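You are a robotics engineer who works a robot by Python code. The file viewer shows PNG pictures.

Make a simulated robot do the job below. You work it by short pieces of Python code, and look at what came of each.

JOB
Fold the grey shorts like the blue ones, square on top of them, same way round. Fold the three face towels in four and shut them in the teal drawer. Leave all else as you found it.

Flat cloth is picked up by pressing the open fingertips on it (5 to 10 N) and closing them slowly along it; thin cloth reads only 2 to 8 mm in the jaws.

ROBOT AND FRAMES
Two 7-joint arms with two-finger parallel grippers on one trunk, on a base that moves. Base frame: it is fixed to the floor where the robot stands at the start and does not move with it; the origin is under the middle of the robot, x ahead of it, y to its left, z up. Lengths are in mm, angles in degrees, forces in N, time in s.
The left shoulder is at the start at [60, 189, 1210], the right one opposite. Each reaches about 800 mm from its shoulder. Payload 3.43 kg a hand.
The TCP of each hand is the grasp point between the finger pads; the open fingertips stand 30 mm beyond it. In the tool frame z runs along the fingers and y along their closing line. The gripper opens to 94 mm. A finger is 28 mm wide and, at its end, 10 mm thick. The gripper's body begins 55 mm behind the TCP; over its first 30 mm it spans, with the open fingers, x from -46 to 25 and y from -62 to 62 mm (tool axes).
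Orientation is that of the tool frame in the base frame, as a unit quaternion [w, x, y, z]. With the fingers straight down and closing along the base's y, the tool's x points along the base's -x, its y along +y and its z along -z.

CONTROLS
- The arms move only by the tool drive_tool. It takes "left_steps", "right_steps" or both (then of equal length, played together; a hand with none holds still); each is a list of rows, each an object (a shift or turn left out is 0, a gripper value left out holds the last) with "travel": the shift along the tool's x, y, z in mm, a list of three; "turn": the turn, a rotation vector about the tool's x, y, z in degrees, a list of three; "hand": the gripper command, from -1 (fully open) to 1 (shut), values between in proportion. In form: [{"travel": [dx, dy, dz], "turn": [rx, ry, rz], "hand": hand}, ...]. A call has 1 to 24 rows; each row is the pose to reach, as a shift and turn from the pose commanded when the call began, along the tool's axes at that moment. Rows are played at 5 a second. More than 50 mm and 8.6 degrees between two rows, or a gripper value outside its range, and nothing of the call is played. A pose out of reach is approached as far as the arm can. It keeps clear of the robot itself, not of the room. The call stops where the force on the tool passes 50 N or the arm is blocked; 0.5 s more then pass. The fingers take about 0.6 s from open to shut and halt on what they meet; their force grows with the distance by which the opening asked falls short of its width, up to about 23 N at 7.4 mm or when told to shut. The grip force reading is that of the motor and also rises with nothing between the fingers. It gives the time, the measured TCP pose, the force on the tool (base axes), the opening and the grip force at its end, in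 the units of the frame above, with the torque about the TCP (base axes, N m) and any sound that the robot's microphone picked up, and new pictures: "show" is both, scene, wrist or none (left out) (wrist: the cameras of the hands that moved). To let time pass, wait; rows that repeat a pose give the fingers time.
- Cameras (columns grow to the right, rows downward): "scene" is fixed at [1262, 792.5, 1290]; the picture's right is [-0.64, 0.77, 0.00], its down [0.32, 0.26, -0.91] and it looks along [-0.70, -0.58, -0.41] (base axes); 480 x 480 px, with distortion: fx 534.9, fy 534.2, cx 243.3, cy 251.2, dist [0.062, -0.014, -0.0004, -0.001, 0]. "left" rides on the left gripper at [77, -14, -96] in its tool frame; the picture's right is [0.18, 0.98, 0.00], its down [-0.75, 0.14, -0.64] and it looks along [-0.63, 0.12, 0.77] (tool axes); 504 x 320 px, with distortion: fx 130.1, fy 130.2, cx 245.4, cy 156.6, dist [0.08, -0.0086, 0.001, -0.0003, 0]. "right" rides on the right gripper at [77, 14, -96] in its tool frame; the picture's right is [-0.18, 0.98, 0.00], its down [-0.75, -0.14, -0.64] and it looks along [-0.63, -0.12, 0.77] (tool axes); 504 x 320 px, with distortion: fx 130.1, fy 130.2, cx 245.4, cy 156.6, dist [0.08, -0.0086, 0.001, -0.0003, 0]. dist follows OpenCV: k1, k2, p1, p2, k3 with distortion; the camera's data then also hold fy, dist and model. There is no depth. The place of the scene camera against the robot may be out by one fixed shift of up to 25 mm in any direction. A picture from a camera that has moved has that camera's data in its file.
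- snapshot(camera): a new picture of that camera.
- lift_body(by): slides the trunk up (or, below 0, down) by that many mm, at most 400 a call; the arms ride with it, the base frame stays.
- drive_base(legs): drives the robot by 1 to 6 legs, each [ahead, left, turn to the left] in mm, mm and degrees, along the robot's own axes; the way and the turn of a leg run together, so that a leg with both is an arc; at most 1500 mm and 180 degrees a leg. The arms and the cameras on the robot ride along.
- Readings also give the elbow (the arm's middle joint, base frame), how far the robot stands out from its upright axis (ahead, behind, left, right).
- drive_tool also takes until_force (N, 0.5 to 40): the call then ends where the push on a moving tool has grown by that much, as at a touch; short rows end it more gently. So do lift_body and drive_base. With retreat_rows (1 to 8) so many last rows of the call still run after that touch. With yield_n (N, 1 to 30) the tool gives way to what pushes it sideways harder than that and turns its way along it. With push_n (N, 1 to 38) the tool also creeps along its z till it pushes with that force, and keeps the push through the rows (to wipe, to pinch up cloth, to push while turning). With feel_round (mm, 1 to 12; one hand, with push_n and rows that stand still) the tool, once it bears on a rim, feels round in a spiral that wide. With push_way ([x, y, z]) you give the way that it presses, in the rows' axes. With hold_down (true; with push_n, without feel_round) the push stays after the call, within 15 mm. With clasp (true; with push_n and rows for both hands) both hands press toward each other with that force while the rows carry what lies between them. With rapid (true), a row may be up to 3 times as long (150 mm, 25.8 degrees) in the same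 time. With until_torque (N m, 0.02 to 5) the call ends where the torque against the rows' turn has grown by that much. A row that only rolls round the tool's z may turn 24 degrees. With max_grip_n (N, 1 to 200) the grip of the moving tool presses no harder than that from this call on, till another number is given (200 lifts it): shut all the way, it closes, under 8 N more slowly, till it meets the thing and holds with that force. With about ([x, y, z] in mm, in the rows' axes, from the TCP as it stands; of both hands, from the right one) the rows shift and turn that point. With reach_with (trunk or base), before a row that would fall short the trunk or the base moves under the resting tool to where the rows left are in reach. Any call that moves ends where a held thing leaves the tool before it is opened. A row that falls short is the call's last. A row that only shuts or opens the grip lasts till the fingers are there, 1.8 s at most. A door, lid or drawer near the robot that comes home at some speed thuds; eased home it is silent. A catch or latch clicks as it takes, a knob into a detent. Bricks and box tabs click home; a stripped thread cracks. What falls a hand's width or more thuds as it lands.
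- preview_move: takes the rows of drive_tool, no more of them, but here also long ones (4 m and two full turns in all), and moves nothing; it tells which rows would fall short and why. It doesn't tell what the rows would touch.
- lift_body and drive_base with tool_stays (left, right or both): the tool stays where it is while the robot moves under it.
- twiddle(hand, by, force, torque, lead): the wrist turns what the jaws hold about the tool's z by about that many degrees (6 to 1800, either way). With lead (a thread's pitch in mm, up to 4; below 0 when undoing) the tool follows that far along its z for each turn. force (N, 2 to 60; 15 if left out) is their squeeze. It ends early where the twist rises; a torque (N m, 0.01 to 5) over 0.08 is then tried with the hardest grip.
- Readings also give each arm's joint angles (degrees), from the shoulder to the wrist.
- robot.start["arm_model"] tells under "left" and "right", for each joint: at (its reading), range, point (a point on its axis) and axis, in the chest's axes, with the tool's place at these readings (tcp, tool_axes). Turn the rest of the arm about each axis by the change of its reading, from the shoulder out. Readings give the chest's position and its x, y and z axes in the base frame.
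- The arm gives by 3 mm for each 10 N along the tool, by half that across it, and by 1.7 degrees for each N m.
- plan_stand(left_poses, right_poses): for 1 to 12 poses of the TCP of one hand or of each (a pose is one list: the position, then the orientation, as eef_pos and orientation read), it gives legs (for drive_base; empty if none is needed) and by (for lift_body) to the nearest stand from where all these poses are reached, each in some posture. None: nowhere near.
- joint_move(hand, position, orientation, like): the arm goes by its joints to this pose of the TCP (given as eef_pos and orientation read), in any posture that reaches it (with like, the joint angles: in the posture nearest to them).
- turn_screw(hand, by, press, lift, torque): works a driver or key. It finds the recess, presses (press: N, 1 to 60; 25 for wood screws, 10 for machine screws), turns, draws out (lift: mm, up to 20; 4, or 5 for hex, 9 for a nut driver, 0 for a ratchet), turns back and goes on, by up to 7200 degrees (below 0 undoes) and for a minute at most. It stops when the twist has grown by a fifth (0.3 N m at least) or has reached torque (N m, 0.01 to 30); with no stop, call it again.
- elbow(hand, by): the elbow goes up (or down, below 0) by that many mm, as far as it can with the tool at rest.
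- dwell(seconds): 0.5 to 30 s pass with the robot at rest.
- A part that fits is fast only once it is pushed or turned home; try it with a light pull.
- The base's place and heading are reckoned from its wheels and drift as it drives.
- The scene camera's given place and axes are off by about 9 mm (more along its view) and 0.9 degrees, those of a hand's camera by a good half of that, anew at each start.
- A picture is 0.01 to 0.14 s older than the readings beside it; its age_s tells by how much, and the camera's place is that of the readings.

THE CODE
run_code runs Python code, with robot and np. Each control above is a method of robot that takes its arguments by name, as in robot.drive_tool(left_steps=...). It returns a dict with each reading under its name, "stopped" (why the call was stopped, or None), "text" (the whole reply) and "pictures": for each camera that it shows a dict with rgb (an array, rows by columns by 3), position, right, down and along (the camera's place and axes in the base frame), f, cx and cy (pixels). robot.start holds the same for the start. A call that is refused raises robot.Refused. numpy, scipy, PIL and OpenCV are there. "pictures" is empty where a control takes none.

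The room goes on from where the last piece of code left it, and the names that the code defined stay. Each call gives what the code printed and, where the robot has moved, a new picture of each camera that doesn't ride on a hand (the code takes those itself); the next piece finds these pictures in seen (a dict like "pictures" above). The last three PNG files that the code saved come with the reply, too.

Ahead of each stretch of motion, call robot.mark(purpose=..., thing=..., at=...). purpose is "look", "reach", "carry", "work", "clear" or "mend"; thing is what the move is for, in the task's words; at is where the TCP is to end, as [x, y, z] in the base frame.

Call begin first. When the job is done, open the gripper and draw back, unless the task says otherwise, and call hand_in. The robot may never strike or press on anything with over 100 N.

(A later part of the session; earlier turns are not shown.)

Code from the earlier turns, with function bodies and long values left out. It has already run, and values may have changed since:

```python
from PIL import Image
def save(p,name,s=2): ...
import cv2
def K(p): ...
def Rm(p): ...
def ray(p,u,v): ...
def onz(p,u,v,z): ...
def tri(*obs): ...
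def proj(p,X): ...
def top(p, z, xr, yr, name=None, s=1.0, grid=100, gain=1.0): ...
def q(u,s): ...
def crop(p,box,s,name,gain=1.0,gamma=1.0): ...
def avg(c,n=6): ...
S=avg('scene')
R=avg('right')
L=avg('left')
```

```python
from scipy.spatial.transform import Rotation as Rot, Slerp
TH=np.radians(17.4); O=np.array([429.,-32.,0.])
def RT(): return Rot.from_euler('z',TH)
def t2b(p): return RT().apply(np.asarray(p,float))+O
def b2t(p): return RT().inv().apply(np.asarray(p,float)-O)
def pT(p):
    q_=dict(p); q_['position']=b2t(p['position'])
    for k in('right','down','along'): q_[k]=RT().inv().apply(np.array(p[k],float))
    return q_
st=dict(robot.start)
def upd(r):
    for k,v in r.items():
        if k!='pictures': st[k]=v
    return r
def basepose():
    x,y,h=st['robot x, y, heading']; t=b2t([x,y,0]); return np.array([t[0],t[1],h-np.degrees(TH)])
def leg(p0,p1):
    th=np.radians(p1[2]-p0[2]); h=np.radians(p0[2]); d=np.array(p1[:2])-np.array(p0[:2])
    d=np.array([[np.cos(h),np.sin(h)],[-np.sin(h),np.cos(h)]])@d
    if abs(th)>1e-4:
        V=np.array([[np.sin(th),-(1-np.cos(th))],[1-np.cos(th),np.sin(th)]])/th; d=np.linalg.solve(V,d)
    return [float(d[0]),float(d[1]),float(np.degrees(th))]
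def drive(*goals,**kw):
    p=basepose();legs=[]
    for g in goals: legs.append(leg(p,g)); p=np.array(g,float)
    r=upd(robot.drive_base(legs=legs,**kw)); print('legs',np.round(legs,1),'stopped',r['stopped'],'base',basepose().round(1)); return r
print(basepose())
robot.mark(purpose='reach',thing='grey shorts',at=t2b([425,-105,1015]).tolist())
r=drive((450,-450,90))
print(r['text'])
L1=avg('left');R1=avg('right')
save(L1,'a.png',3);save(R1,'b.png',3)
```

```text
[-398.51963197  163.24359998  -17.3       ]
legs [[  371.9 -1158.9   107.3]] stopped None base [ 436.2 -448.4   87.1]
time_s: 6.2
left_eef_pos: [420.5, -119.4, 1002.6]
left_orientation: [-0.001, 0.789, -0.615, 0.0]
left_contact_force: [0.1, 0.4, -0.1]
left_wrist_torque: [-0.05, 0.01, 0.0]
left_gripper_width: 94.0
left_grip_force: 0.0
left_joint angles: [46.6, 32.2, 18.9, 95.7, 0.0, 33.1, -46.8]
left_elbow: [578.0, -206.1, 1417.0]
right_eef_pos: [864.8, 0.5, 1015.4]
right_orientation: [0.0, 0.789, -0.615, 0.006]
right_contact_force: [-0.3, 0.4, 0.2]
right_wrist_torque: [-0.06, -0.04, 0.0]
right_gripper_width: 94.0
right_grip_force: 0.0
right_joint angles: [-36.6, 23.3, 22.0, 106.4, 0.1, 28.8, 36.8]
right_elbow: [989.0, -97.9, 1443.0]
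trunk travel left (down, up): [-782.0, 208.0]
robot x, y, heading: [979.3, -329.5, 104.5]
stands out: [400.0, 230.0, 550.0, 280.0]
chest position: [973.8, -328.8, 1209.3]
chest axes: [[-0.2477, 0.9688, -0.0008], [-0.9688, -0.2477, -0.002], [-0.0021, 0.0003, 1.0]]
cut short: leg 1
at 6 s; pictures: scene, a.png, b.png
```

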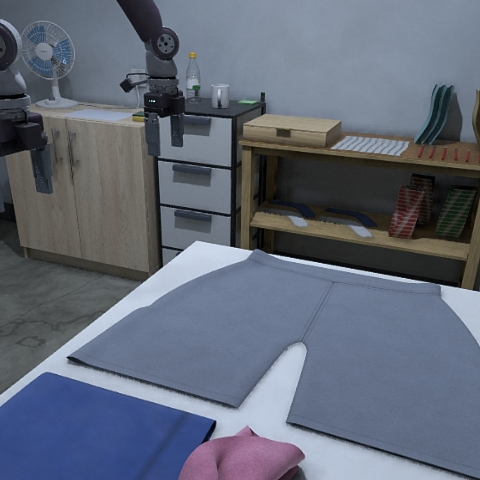

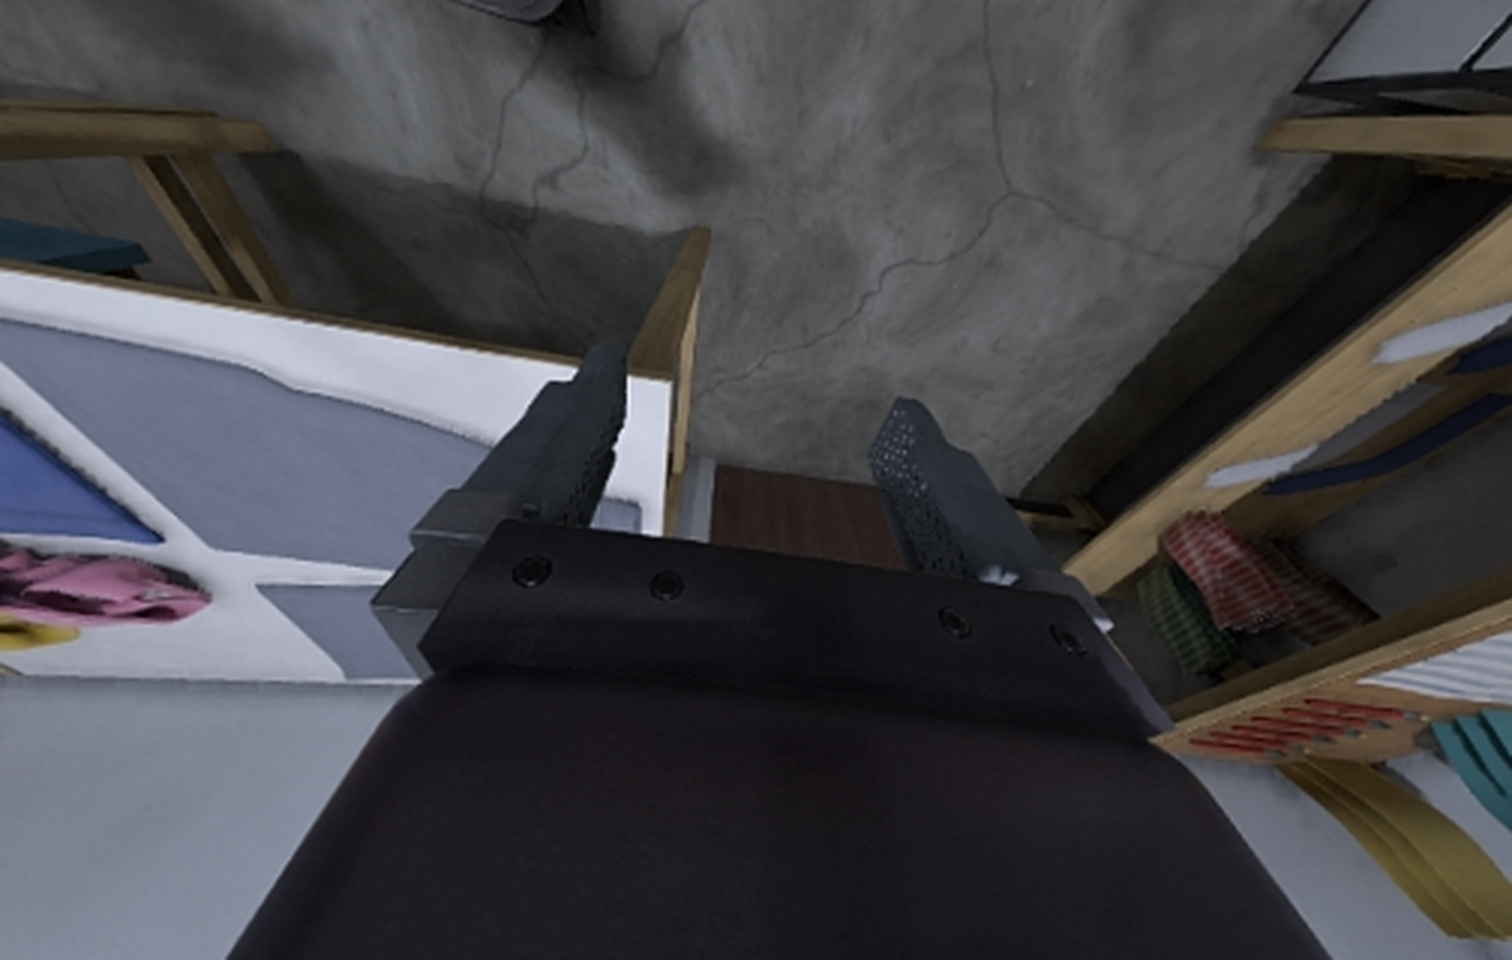

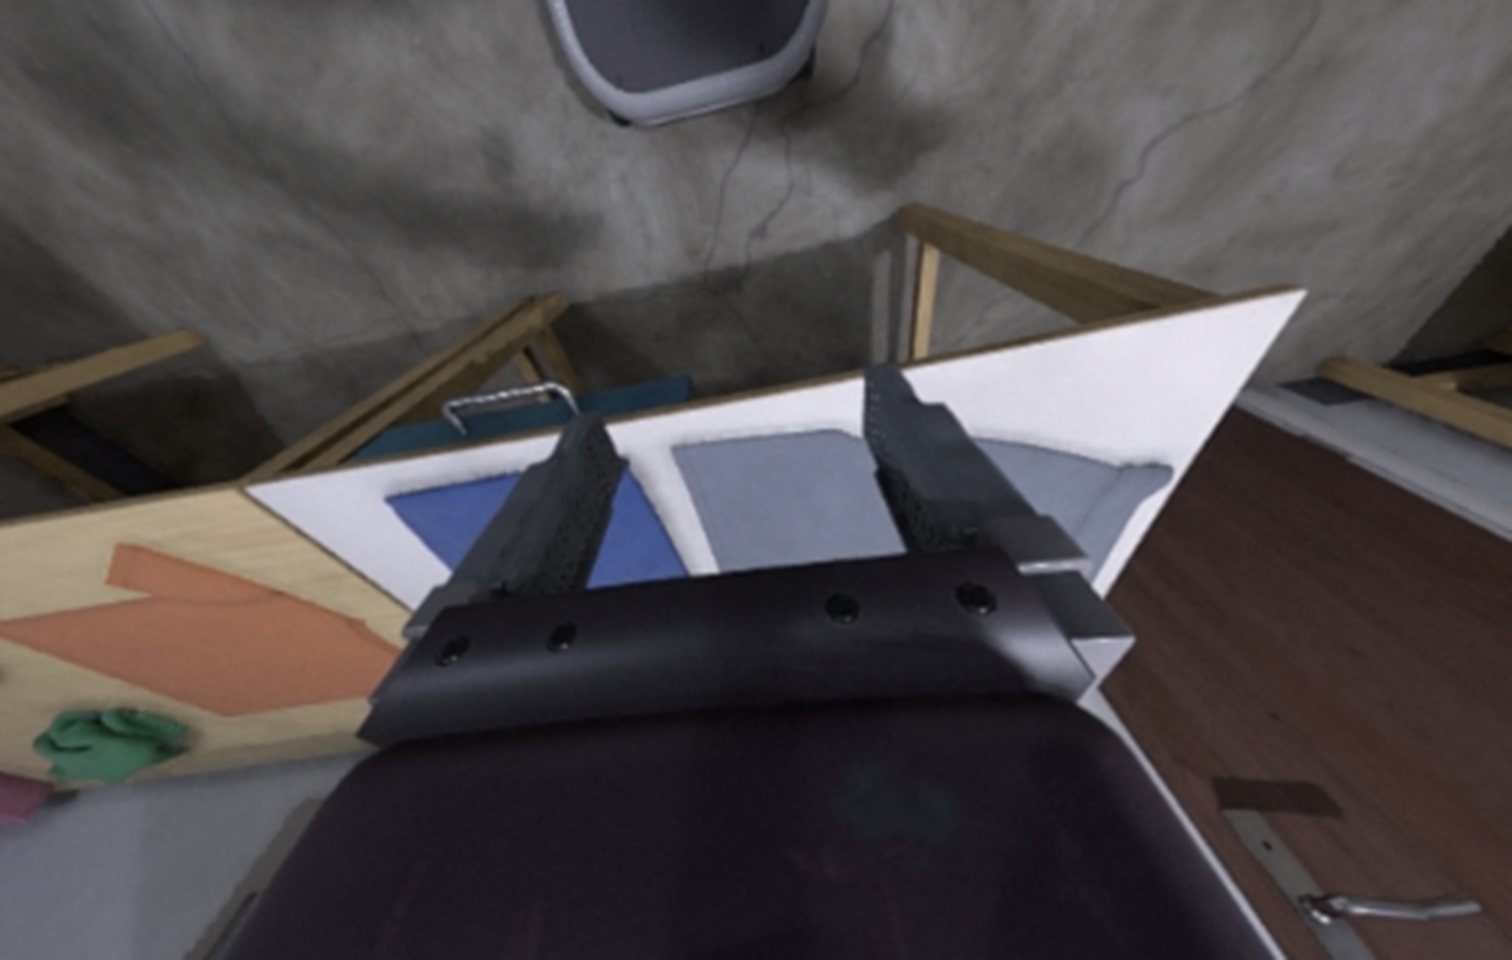

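```python
def topT(p,z,ar,br,name=None,s=1.0,grid=100,gain=1.0,gamma=1.0,marks=(),isT=False):
    if not isT: p=pT(p)
    A,B=np.meshgrid(np.arange(ar[0],ar[1],1/s),np.arange(br[1],br[0],-1/s))
    uv=proj(p,np.stack([A,B,np.full_like(A,z)],-1)).astype(np.float32)
    im=cv2.remap(np.asarray(p['rgb']).astype(np.uint8),uv[...,0],uv[...,1],cv2.INTER_CUBIC)
    im=(np.clip(im.astype(float)*gain/255,0,1)**gamma*255).astype(np.uint8)
    if grid:
        ov=im.copy()
        xs=range(int(np.ceil(ar[0]/grid)*grid),int(ar[1])+1,grid);ys=range(int(np.ceil(br[0]/grid)*grid),int(br[1])+1,grid)
        for x in xs: c=int((x-ar[0])*s);cv2.line(ov,(c,0),(c,im.shape[0]),(255,255,0),1)
        for y in ys: r=int((br[1]-y)*s);cv2.line(ov,(0,r),(im.shape[1],r),(255,255,0),1)
        im=cv2.addWeighted(im,0.75,ov,0.25,0)
        for x in xs: cv2.putText(im,str(x),(int((x-ar[0])*s)+2,12),0,0.4,(255,40,40),1)
        for y in ys: cv2.putText(im,str(y),(2,int((br[1]-y)*s)-2),0,0.4,(255,40,40),1)
    for m in marks: cv2.drawMarker(im,(int((m[0]-ar[0])*s),int((br[1]-m[1])*s)),(255,0,0),cv2.MARKER_CROSS,10,1)
    if name: Image.fromarray(im).save(name)
    return im
topT(R1,785,(-100,2100),(-100,800),'a.png',0.7)
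topT(L1,785,(-100,1100),(-100,800),'b.png',1.0)
S1=avg('scene')
topT(S1,785,(-100,1100),(-100,800),'c.png',1.0)
Ls,Rs,L1t,R1t=pT(L),pT(R),pT(L1),pT(R1)
print('corner',tri((Rs,q(697,3),q(385,3)),(R1t,q(1307,3),q(290,3)),(L1t,q(671,3),q(381,3))))
print('hem corner',onz(R1t,q(672,3),q(447,3),790),'blue',onz(R1t,q(386,3),q(498,3),800),onz(R1t,q(628,3),q(463,3),800))
```

```text
corner (array([ 13.2,  14.5, 776. ]), [16.7, 16.2, 0.6])
hem corner [529.53611958  39.58586845 790.        ] blue [838.42948602  26.49641973 800.        ] [576.15820462  41.58676885 800.        ]
at 6 s; pictures: a.png, b.png, c.png
```

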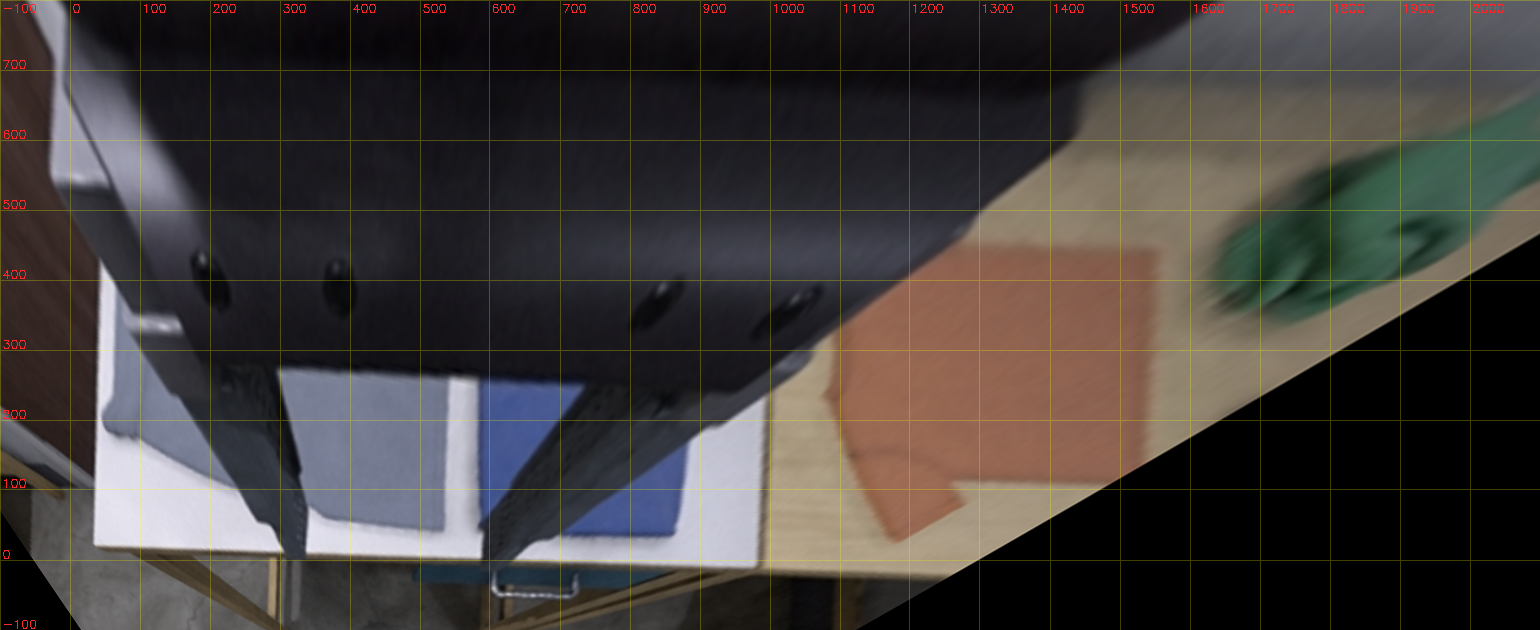

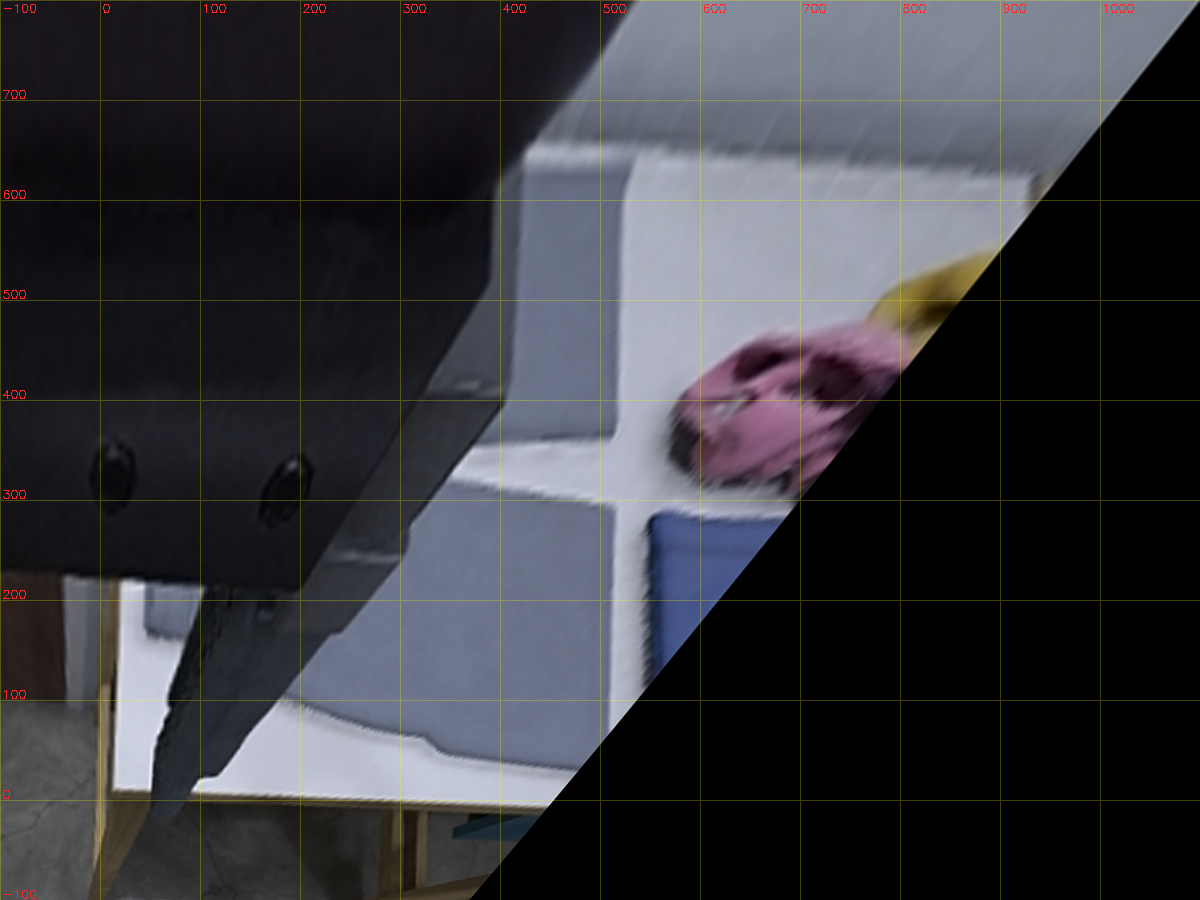

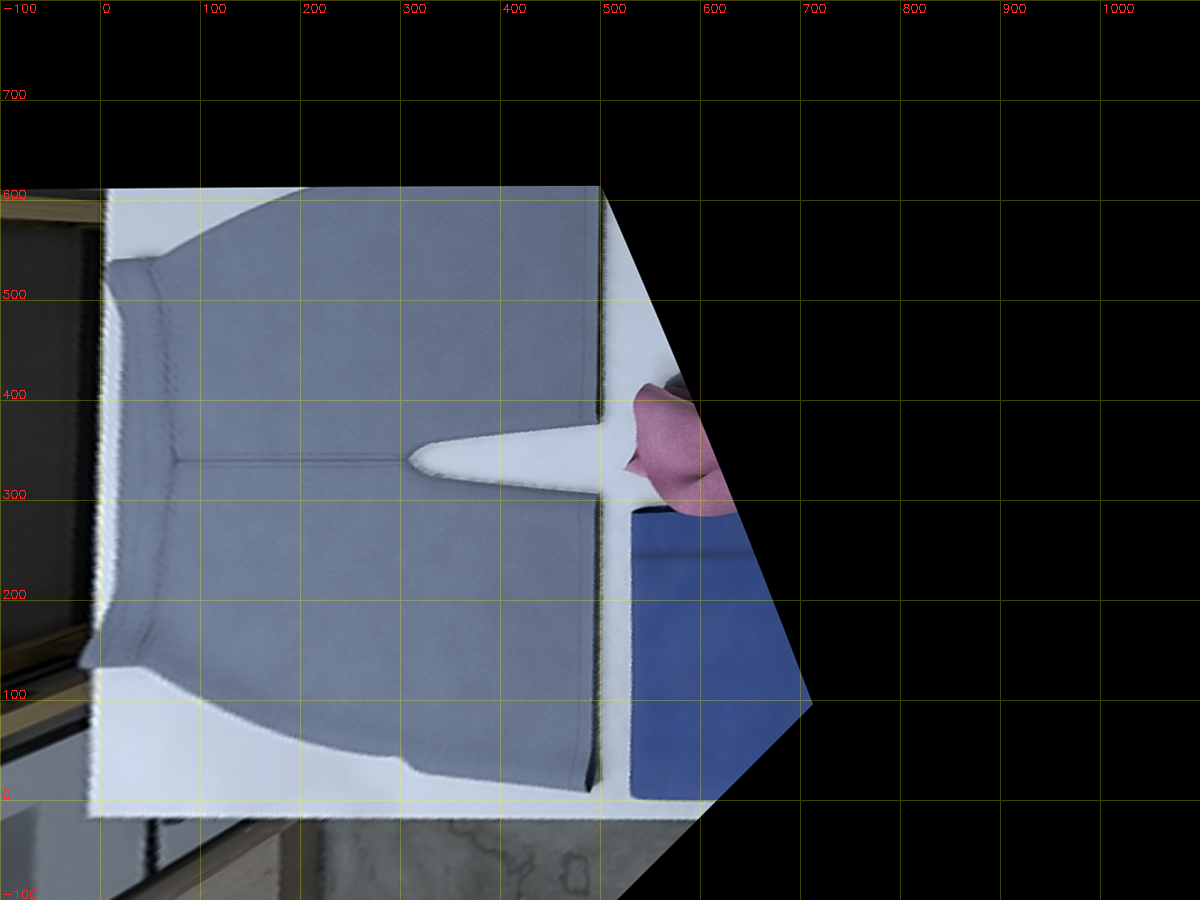

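```python
im=np.asarray(S['rgb']).astype(float); im=(np.clip(im*2.2/255,0,1)**0.8*255).astype(np.uint8)
s=4; box=(200,40,440,290)
im=cv2.resize(im[box[1]:box[3],box[0]:box[2]],None,fx=s,fy=s,interpolation=cv2.INTER_CUBIC)
def dl(P,Q,c):
    a,b=[((proj(S,np.array(X,float))+0.5-np.array(box[:2]))*s).astype(int) for X in(P,Q)]; cv2.line(im,tuple(map(int,a)),tuple(map(int,b)),c,1)
for z in (720,900,1050):
    for w,c in((50,(0,255,0)),(100,(255,255,0))):
        cs=[(w,w),(w,-w),(-w,-w),(-w,w)]
        for i in range(4): dl((cs[i][0],cs[i][1]+4.6+15,z),(cs[(i+1)%4][0],cs[(i+1)%4][1]+4.6+15-0,z),c)
Image.fromarray(im).save('a.png')
print(robot.start['text'][:200])
help(robot.preview_move)
```

```text
time_s: 0.0
left_eef_pos: [341.4, 485.5, 1002.9]
left_orientation: [0.0, 0.002, 1.0, 0.0]
left_contact_force: [0.0, 0.0, 0.0]
left_wrist_torque: [0.0, 0.0, 0.0]
left_gripper_width: 94.0
left_grip_forc
Help on function call in module __main__:

call(**given)
at 6 s; pictures: a.png
```

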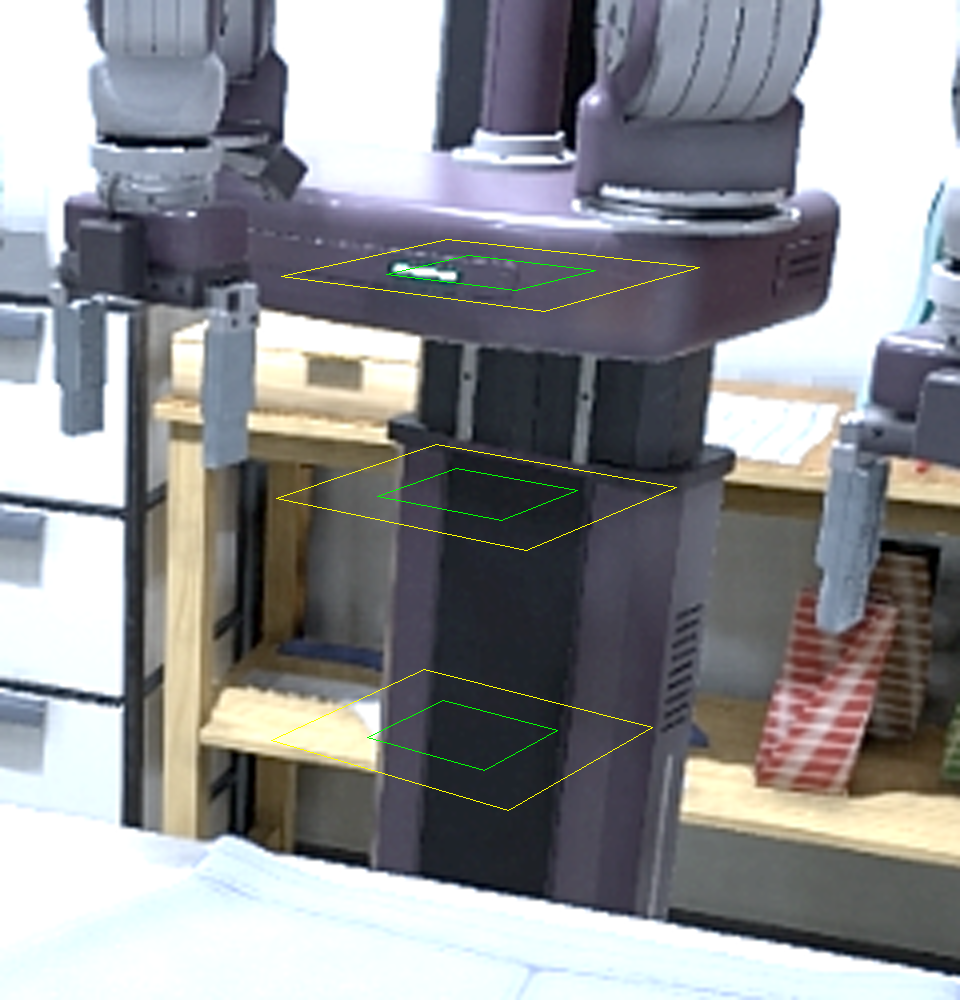

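```python
from scipy.interpolate import CubicSpline, PchipInterpolator
def reframe(a0,b0,dth):
    # new table frame: origin at (a0,b0) of the old one, turned by dth degrees
    global TH,O
    O=t2b([a0,b0,0]); TH=TH+np.radians(dth)
reframe(22,14,-1.9)
def Rt(yaw=90,tilt=0,roll=0,side=0):
    # fingers down, leaning 'tilt' toward heading 'yaw'; roll about the fingers; side: lean to the left of the heading
    return Rot.from_euler('z',yaw,degrees=True)*Rot.from_euler('x',side,degrees=True)*Rot.from_euler('y',180-tilt,degrees=True)*Rot.from_euler('z',roll,degrees=True)
def pose(h):
    w,x,y,z=st[h+'_orientation']; return b2t(st[h+'_eef_pos']), RT().inv()*Rot.from_quat([x,y,z,w])
def tipof(h):
    p,R_=pose(h); return p+R_.apply([0,0,30.])
def tcp(tip,R_): return np.asarray(tip,float)-R_.apply([0,0,30.])
def hv(w): return float(np.clip(1-2*w/94.,-1,1))
grip={'left':-1.,'right':-1.}
def mkrows(h,poses,start=None):
    p0,R0=start or pose(h); rows=[]
    for p,R_,g in poses:
        row={'travel':[float(v) for v in R0.inv().apply(np.asarray(p,float)-p0)],'turn':[float(v) for v in (R0.inv()*R_).as_rotvec(degrees=True)]}
        if g is not None: row['hand']=float(g)
        rows.append(row)
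    return rows
def dense(h,wps,smooth=True,start=None):
    p0,R0=start or pose(h)
    P=[p0]+[np.asarray(w[0],float) for w in wps]; Rs=[R0]; G=[grip[h]]
    for w in wps:
        Rs.append(w[1] if len(w)>1 and w[1] is not None else Rs[-1]); G.append(hv(w[2]) if len(w)>2 and w[2] is not None else G[-1])
    return np.array(P),Rot.concatenate(Rs),np.array(G)
def path(left=None,right=None,v=42,w=7.5,smooth=True,ease=True,nmin=2):
    hs={h:dense(h,x) for h,x in(('left',left),('right',right)) if x is not None}
    m=len(next(iter(hs.values()))[0])-1
    seg=np.full(m,1e-3)
    for P,Rs,G in hs.values():
        for i in range(m): seg[i]=max(seg[i],np.linalg.norm(P[i+1]-P[i])/v,np.degrees((Rs[i].inv()*Rs[i+1]).magnitude())/w)
    t=np.r_[0,np.cumsum(seg)]; u=np.linspace(0,t[-1],600); D={}
    for h,(P,Rs,G) in hs.items():
        D[h]=((PchipInterpolator(t,P)(u) if smooth and m>1 else np.stack([np.interp(u,t,P[:,k]) for k in range(3)],1)),Slerp(t,Rs)(np.clip(u,0,t[-1])),np.interp(u,t,G))
    c=np.full(599,1e-6)
    for P,Rs,G in D.values(): c=np.maximum(c,np.maximum(np.linalg.norm(np.diff(P,axis=0),axis=1)/v,np.degrees((Rs[:-1].inv()*Rs[1:]).magnitude())/w))
    c=np.r_[0,np.cumsum(c)]; n=max(nmin,int(np.ceil(c[-1]+(0.9 if ease else 0))))
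    wt=np.ones(n)
    if ease and n>=3: wt[0]=wt[-1]=0.55
    idx=np.clip(np.searchsorted(c,np.cumsum(wt)/wt.sum()*c[-1]-1e-9),0,599); idx[-1]=599
    return {h:[(P[i],Rs[i],G[i]) for i in idx] for h,(P,Rs,G) in D.items()}
def info(hs=('left','right')):
    for h in hs:
        p,R_=pose(h); print(h,'tip',tipof(h).round(1),'z',R_.apply([0,0,1]).round(2),'F',RT().inv().apply(st[h+'_contact_force']).round(1),'w',st[h+'_gripper_width'],'g',st[h+'_grip_force'],'J',np.round(st[h+'_joint angles']).astype(int).tolist())
def play(ps,quiet=False,**kw):
    n=len(next(iter(ps.values()))); k=int(np.ceil(n/24)); cuts=np.linspace(0,n,k+1).round().astype(int)
    for i in range(k):
        args={h+'_steps':mkrows(h,x[cuts[i]:cuts[i+1]]) for h,x in ps.items()}
        r=upd(robot.drive_tool(**args,**kw))
        for h,x in ps.items():
            if x[cuts[i+1]-1][2] is not None: grip[h]=x[cuts[i+1]-1][2]
        if r['stopped']: break
    extra=[l for l in r['text'].split('\n') if not l.startswith(('left_','right_','time_s','trunk tr','robot x','stands out','chest '))]
    if not quiet or r['stopped']: print('rows',n,'t',r['time_s'],'stopped',r['stopped'],extra,'chest z',st['chest position'][2]); info(ps.keys())
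    return r
def go(left=None,right=None,v=42,w=7.5,smooth=True,ease=True,**kw): return play(path(left,right,v,w,smooth,ease),**kw)
def prev(ps,step=1):
    args={}
    for h,x in ps.items():
        ii=np.unique(np.linspace(0,len(x)-1,min(len(x),24)).round().astype(int)); args[h+'_steps']=mkrows(h,[x[i] for i in ii])
    r=robot.preview_move(**args); print(r['text']); return r
def mark(p,t,at): robot.mark(purpose=p,thing=t,at=[float(v) for v in t2b(at)])
print(basepose()); info()
Rg=Rt(90,32)
ps=path(left=[((150,-60,1010),Rg,50)],right=[((630,-60,1010),Rg,50)])
prev(ps)
```

```text
[ 429.25868926 -448.46305513   89.        ]
left tip [-53.  -96.6 972.6] z [ 0.  0. -1.] F [ 0.2  0.4 -0.1] w 94.0 g 0.0 J [47, 32, 19, 96, 0, 33, -47]
right tip [ 407.3 -100.2  985.4] z [ 0.01 -0.01 -1.  ] F [-0.2  0.5  0.2] w 94.0 g 0.0 J [-37, 23, 22, 106, 0, 29, 37]
right hand would fall short: row 7 (row 7: joint 2, 5 at its end (1 is at the shoulder); short by 23.0 mm and 3.0 degrees; another posture of the arm reaches the last pose; with reach_with the robot looks for a place from which the rows are in reach)
at 6 s; pictures: scene
```

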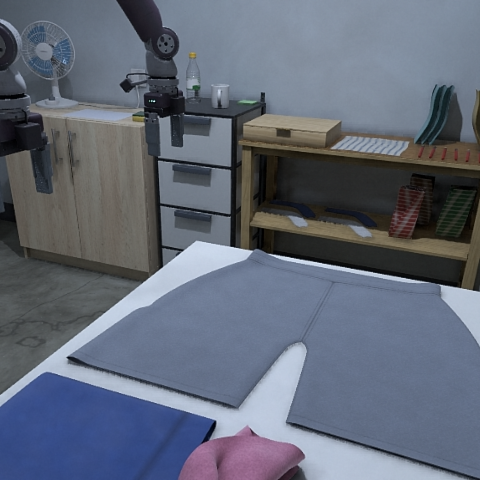

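```python
def ikset(h,p,R_,base=None,cz=None):
    # postures (j1..j7) that reach the TCP pose (table frame)
    base=basepose() if base is None else base; cz=st['chest position'][2] if cz is None else cz
    Rb=Rot.from_euler('z',base[2],degrees=True).inv()
    pl=Rb.apply(np.asarray(p,float)-np.array([base[0],base[1],cz])); Rl=Rb*R_
    W=pl-Rl.apply([0,0,205.]); sg=1 if h=='left' else -1
    d=W-np.array([60,189*sg,0.5]); az=np.arctan2(d[1],d[0]); r=np.hypot(d[0],d[1]); z=d[2]
    out=[]
    for j2 in np.arange(-18,155,1.5):
        a=np.radians(j2); e=np.array([r-158.7*np.sin(a),z-158.7*np.cos(a)]); D=np.linalg.norm(e)
        c=(D*D-162.5**2-272.7**2)/(2*162.5*272.7)
        if abs(c)>1: continue
        b=np.arccos(c); a2=np.arctan2(e[0],e[1])-np.arctan2(272.7*np.sin(b),162.5+272.7*np.cos(b))
        j3=(np.degrees(a2)-12.2-j2+180)%360-180; fa=np.degrees(a2+b)+7.4; j4=(fa-j2-j3+180)%360-180
        if not(-26<=j3<=95 and 2<=j4<=147): continue
        M=((Rot.from_euler('z',az)*Rot.from_euler('y',j2+j3+j4,degrees=True)).inv()*Rl).as_matrix()
        j6=np.degrees(np.arccos(np.clip(M[2,2],-1,1))); j5=np.degrees(np.arctan2(M[1,2],M[0,2])); j7=np.degrees(np.arctan2(M[2,1],-M[2,0]))
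        out.append([np.degrees(az)*sg,j2,j3,j4,j5,j6,j7])
    return np.array(out)
def ikrep(h,tip,R_,base=None,cz=None):
    o=ikset(h,tcp(tip,R_),R_,base,cz)
    if len(o)==0: return 'out of reach'
    ok=o[(o[:,5]<55)]
    if len(ok)==0: return 'j6 %.0f..%.0f too large'%(o[:,5].min(),o[:,5].max())
    return 'j1 %.0f j2 %.0f..%.0f j5 %.0f..%.0f j6 %.0f..%.0f j7 %.0f..%.0f'%(ok[0,0],ok[:,1].min(),ok[:,1].max(),ok[:,4].min(),ok[:,4].max(),ok[:,5].min(),ok[:,5].max(),ok[:,6].min(),ok[:,6].max())
for h in('left','right'):
    o=ikset(h,*pose(h)); print(o[np.argmin(abs(o[:,1]-st[h+'_joint angles'][1]))].round(1),st[h+'_joint angles'])
B=(320,-110,90)
for cz in(1080,1130,1210):
  print('cz',cz)
  for t in(30,40,50):
    print(' far',t,'R',ikrep('right',(490,660,772),Rt(90,t),B,cz),'| L',ikrep('left',(40,520,772),Rt(90,t),B,cz))
  for t in(0,15,30):
    print(' apex',t,'R',ikrep('right',(490,350,1080),Rt(90,t),B,cz),'| L',ikrep('left',(40,350,950),Rt(90,t),B,cz))
  for t in(0,-20):
    print(' near',t,'R',ikrep('right',(490,50,785),Rt(90,t),B,cz),'| L',ikrep('left',(40,180,785),Rt(90,t),B,cz))
```

```text
[46.6 31.5 22.2 92.1 -0.2 34.2 47.2] [46.6, 32.2, 18.9, 95.7, 0.0, 33.1, -46.8]
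[-37.   24.   21.9 105.4  -0.   29.4  37.4] [-36.6, 23.3, 22.0, 106.4, 0.1, 28.8, 36.8]
cz 1080
 far 30 R out of reach | L j1 11 j2 38..75 j5 -96..-21 j6 6..16 j7 30..106
 far 40 R j1 -2 j2 78..96 j5 -5..-4 j6 14..20 j7 5..7 | L j1 12 j2 32..76 j5 -157..-61 j6 8..20 j7 70..168
 far 50 R j1 -2 j2 70..93 j5 -168..-34 j6 2..7 j7 35..169 | L j1 13 j2 32..78 j5 -163..-145 j6 18..38 j7 155..175
 apex 0 R j6 70..88 too large | L j1 13 j2 9..42 j5 -0..-0 j6 48..55 j7 13..13
 apex 15 R j1 -3 j2 -8..21 j5 -1..-1 j6 50..54 j7 4..4 | L j1 15 j2 -18..34 j5 -9..-6 j6 25..44 j7 19..23
 apex 30 R j1 -4 j2 -18..12 j5 -4..-4 j6 28..33 j7 6..7 | L j1 18 j2 -18..30 j5 -87..-31 j6 9..17 j7 45..103
 near 0 R j1 -11 j2 -18..18 j5 -180..-180 j6 7..30 j7 -169..-169 | L j1 22 j2 -18..45 j5 -180..-0 j6 0..22 j7 -158..22
 near -20 R j1 -6 j2 -18..38 j5 4..120 j6 2..28 j7 -114..2 | L j1 16 j2 -6..60 j5 7..13 j6 26..53 j7 4..11
cz 1130
 far 30 R out of reach | L j1 11 j2 48..82 j5 -124..-29 j6 6..12 j7 39..134
 far 40 R j1 -2 j2 94..108 j5 -5..-4 j6 16..17 j7 6..6 | L j1 12 j2 44..84 j5 -160..-109 j6 8..23 j7 119..171
 far 50 R j1 -2 j2 84..104 j5 -167..-110 j6 2..7 j7 112..168 | L j1 13 j2 44..87 j5 -164..-149 j6 20..40 j7 159..176
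 apex 0 R j6 61..84 too large | L j1 13 j2 3..48 j5 -0..-0 j6 39..55 j7 13..13
 apex 15 R j1 -3 j2 -18..24 j5 -1..-1 j6 39..51 j7 4..4 | L j1 15 j2 -18..42 j5 -14..-6 j6 16..40 j7 19..28
 apex 30 R j1 -4 j2 -18..18 j5 -7..-5 j6 16..24 j7 8..10 | L j1 18 j2 -18..39 j5 -139..-43 j6 9..13 j7 58..155
 near 0 R j1 -11 j2 -18..48 j5 -180..-180 j6 10..48 j7 -169..-169 | L j1 22 j2 -9..60 j5 -180..-0 j6 0..17 j7 -158..22
 near -20 R j1 -6 j2 -12..56 j5 5..169 j6 2..24 j7 -164..1 | L j1 16 j2 6..69 j5 8..16 j6 20..47 j7 0..10
cz 1210
 far 30 R out of reach | L j1 11 j2 68..96 j5 -136..-51 j6 6..8 j7 61..146
 far 40 R out of reach | L j1 12 j2 64..98 j5 -161..-139 j6 12..25 j7 149..172
 far 50 R out of reach | L j1 13 j2 66..100 j5 -164..-155 j6 24..41 j7 165..177
 apex 0 R j1 -3 j2 6..40 j5 -0..0 j6 46..54 j7 3..3 | L j1 13 j2 6..58 j5 -0..-0 j6 28..55 j7 13..13
 apex 15 R j1 -3 j2 -18..33 j5 -2..-1 j6 23..40 j7 4..5 | L j1 15 j2 -9..54 j5 -58..-8 j6 5..30 j7 21..72
 apex 30 R j1 -4 j2 -18..28 j5 -137..-10 j6 2..12 j7 13..140 | L j1 18 j2 -15..56 j5 -160..-67 j6 9..26 j7 82..177
 near 0 R j1 -11 j2 14..70 j5 -180..-180 j6 23..54 j7 -169..-169 | L j1 22 j2 14..82 j5 -180..-0 j6 0..21 j7 -158..22
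 near -20 R j1 -6 j2 15..86 j5 9..173 j6 2..18 j7 -168..-3 | L j1 16 j2 27..84 j5 9..22 j6 15..40 j7 -6..9
at 6 s; pictures: none, as the robot has not moved
```

```python
def shoulder(h,base=None):
    base=basepose() if base is None else base
    return np.array([base[0],base[1]])+Rot.from_euler('z',base[2],degrees=True).apply([60,189 if h=='left' else -189,0])[:2]
def azim(h,p,base=None):
    d=np.array(p[:2],float)-shoulder(h,base); return float(np.degrees(np.arctan2(d[1],d[0])))
def Rn(h,tip,tilt=0,yaw=None,base=None):
    az=azim(h,tip,base); yaw=az if yaw is None else yaw
    return Rt(az,tilt,az-yaw)
def W(h,tip,tilt=0,yaw=None,w=None,base=None):
    R_=Rn(h,tip,tilt,yaw,base); return (tcp(tip,R_),R_,w)
print((Rn('left',(150,0,0),0,90).inv()*Rt(90)).magnitude())
ps=path(left=[W('left',(150,-30,985),14,None,50)],right=[W('right',(700,-30,985),14,None,50)])
r=prev(ps)
if 'short' not in r['text']:
    mark('reach','grey shorts',(700,-30,1015))
    play(ps)
    L2=avg('left');R2=avg('right'); L2t,R2t=pT(L2),pT(R2)
    save(L2,'a.png',3);save(R2,'b.png',3)
    topT(R2,770,(300,1100),(-100,700),'c.png',1.3)
```

```text
4.449994901910486e-16
every row is in reach
rows 8 t 8.9 stopped None ["left joints allow a turn about the tool's z of: [180.0, -170.0]", "right joints allow a turn about the tool's z of: [180.0, -170.0]"] chest z 1209.0
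left tip [152.4 -30.5 985.6] z [-0.06  0.23 -0.97] F [-0.1  0.3  0.3] w 50.0 g 0.0 J [15, 17, 25, 117, -2, 7, 3]
right tip [702.1 -29.6 985.2] z [ 0.05  0.23 -0.97] F [-0.7 -0.4  0.7] w 50.0 g 0.1 J [12, 18, 24, 116, 2, 7, -3]
at 9 s; pictures: scene, a.png, b.png, c.png
```

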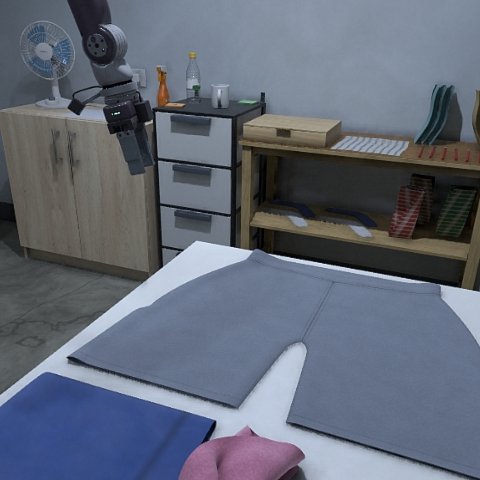

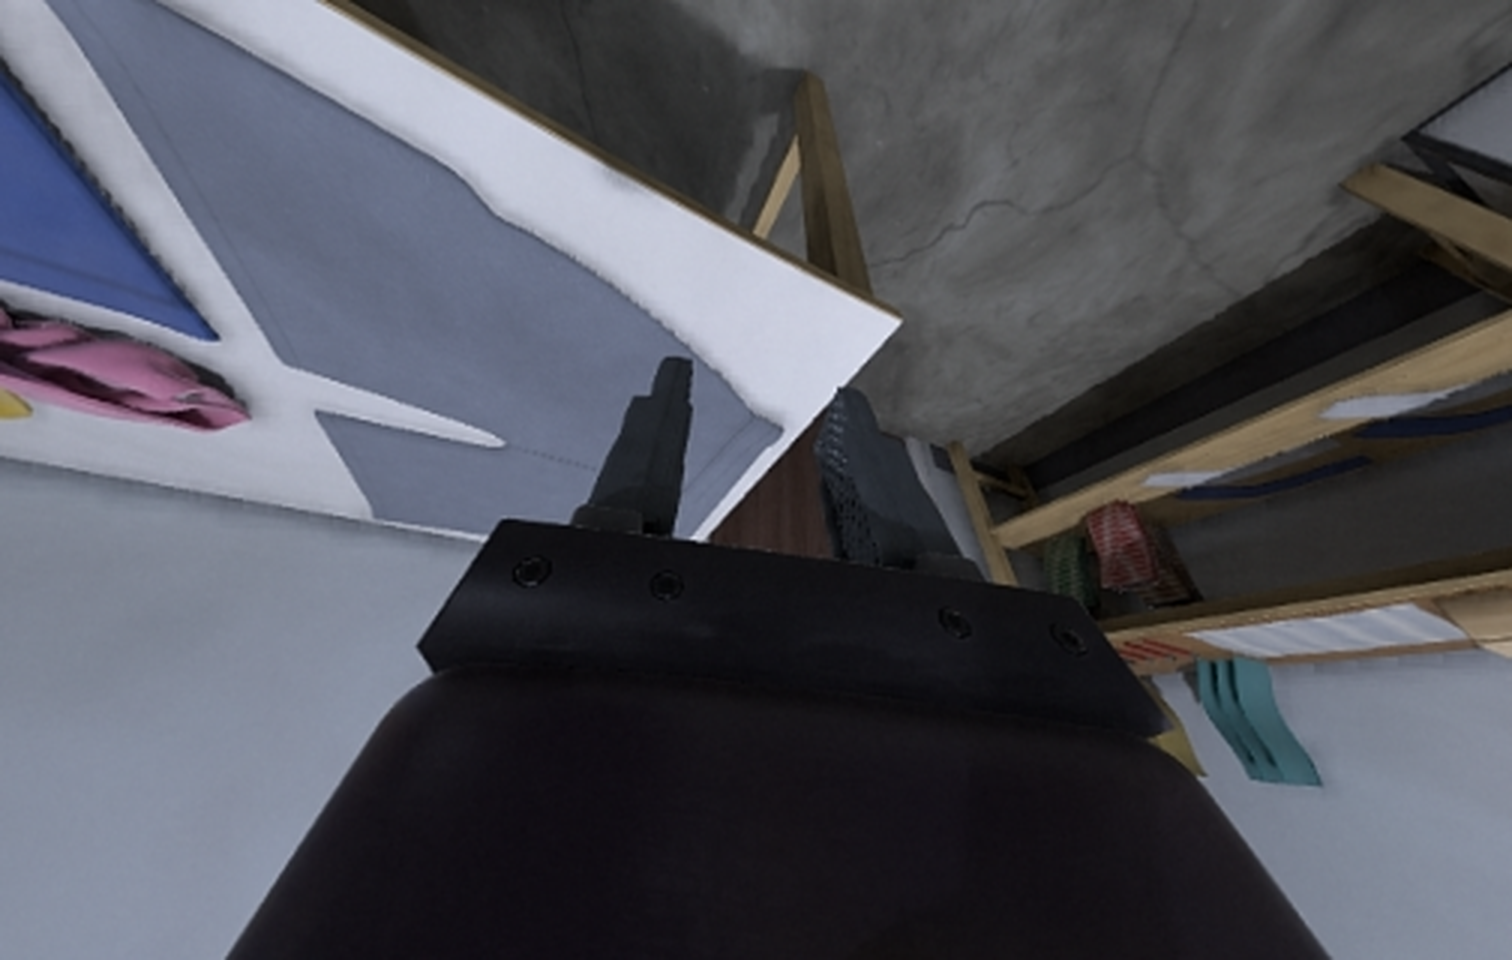

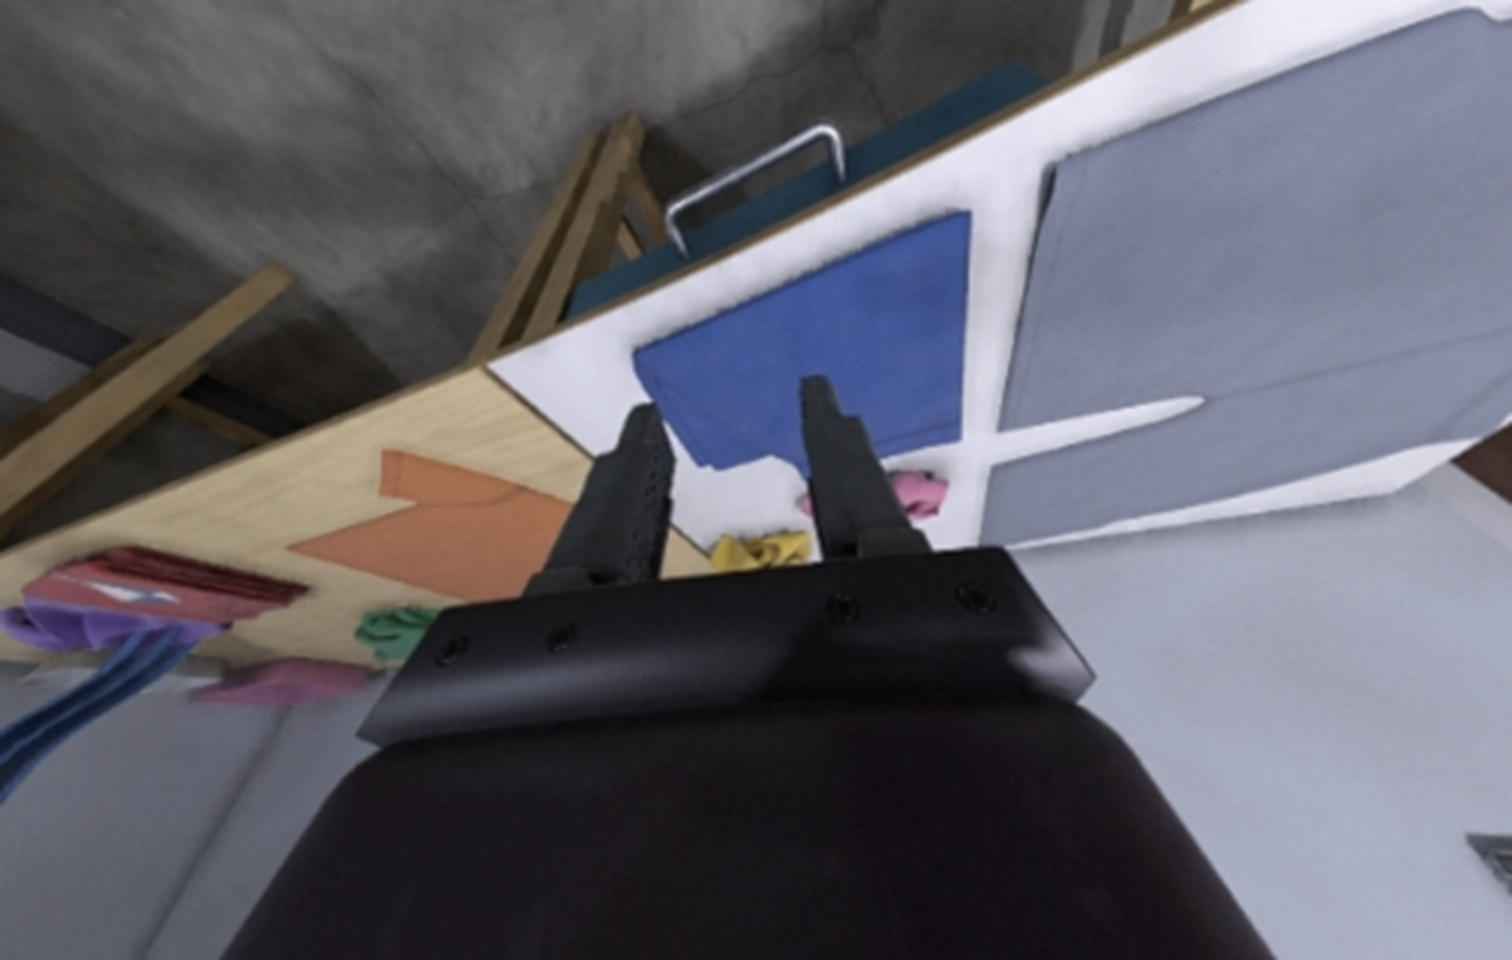

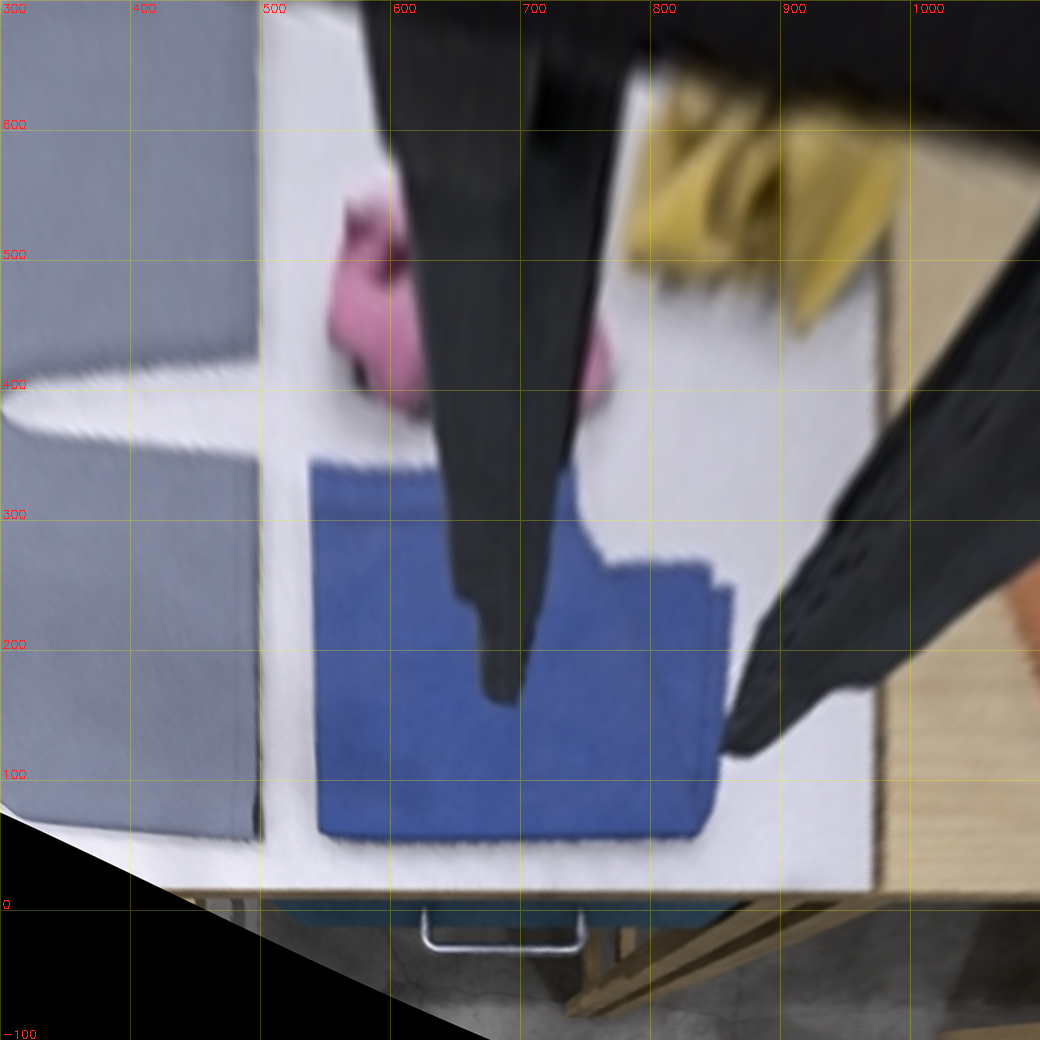

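```python
L1t,R1t=pT(L1),pT(R1)
def o3(p,u,v): return (p,q(u,3),q(v,3))
print('corner',tri(o3(R1t,1307,290),o3(L1t,671,381),o3(L2t,902,321)))
print('seam corner',tri(o3(R1t,243,487),o3(R2t,487,365)))
print('crotch',tri(o3(L2t,506,444),o3(R2t,1204,401)))
print('inner near',tri(o3(L1t,213,549),o3(L2t,286,366),o3(R2t,998,432)))
print('inner far',tri(o3(L1t,256,584),o3(L2t,314,409),o3(R2t,991,464)))
print('far hem',tri(o3(L1t,346,678),o3(L2t,373,517),o3(R2t,978,546)))
print('near hem',tri(o3(R1t,672,447),o3(R2t,1048,165)))
print('blue far left',tri(o3(L1t,163,541),o3(L2t,218,339),o3(R2t,961,440)))
print('blue near left',tri(o3(R1t,628,463),o3(R2t,970,211)))
print('blue near right',tri(o3(R1t,386,498),o3(R2t,634,353)))
print('leg foot',tri(o3(L1t,702,227),o3(L2t,808,68),o3(R1t,905,205)),onz(L2t,q(800,3),q(70,3),0),onz(L2t,q(818,3),q(72,3),0))
print('leg2 foot',onz(R2t,q(632,3),q(112,3),0),onz(R1t,q(560,3),q(293,3),0))
print('handle L',tri(o3(R1t,560,386),o3(R2t,830,128)),'R',tri(o3(R1t,447,406),o3(R2t,670,211)))
print('drawer front low left',tri(o3(R1t,690,376),o3(R2t,1008,62),o3(L1t,150,262)))
crop(R2,(190,50,350,180),8,'a.png',1.7)
crop(L2,(0,0,140,160),7,'b.png',1.7)
```

```text
corner (array([ -8.5,   8.2, 769.6]), [8.9, 4.0, 6.5])
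seam corner (array([951.6,   6.5, 788.3]), [1.2, 1.2])
crotch (array([311.4, 366. , 775.4]), [7.4, 7.4])
inner near (array([503.4, 321.8, 775.9]), [7.3, 4.2, 9.8])
inner far (array([503.8, 396. , 772.7]), [5.5, 4.5, 9.8])
far hem (array([504.9, 666.8, 777.9]), [4.5, 4.1, 8.0])
near hem (array([508.1,  45.3, 785.2]), [0.3, 0.3])
blue far left (array([544. , 311.8, 776.9]), [7.6, 5.5, 12.8])
blue near left (array([554.5,  46.7, 796.5]), [1.4, 1.4])
blue near right (array([821.6,  43.2, 795.9]), [0.7, 0.7])
leg foot (array([ 22.2,  24.9, -74.7]), [5.3, 13.3, 17.4]) [47.43980529 11.05381767  0.        ] [14.8802771  -0.87617856  0.        ]
leg2 foot [910.72419547  33.39698353   0.        ] [920.15293905  35.2009678    0.        ]
handle L (array([623.8, -13.3, 722.2]), [1.4, 1.4]) R (array([753.6, -15.7, 724.4]), [0.5, 0.5])
drawer front low left (array([490.4,  29.3, 658.2]), [6.6, 4.0, 3.9])
at 9 s; pictures: a.png, b.png
```

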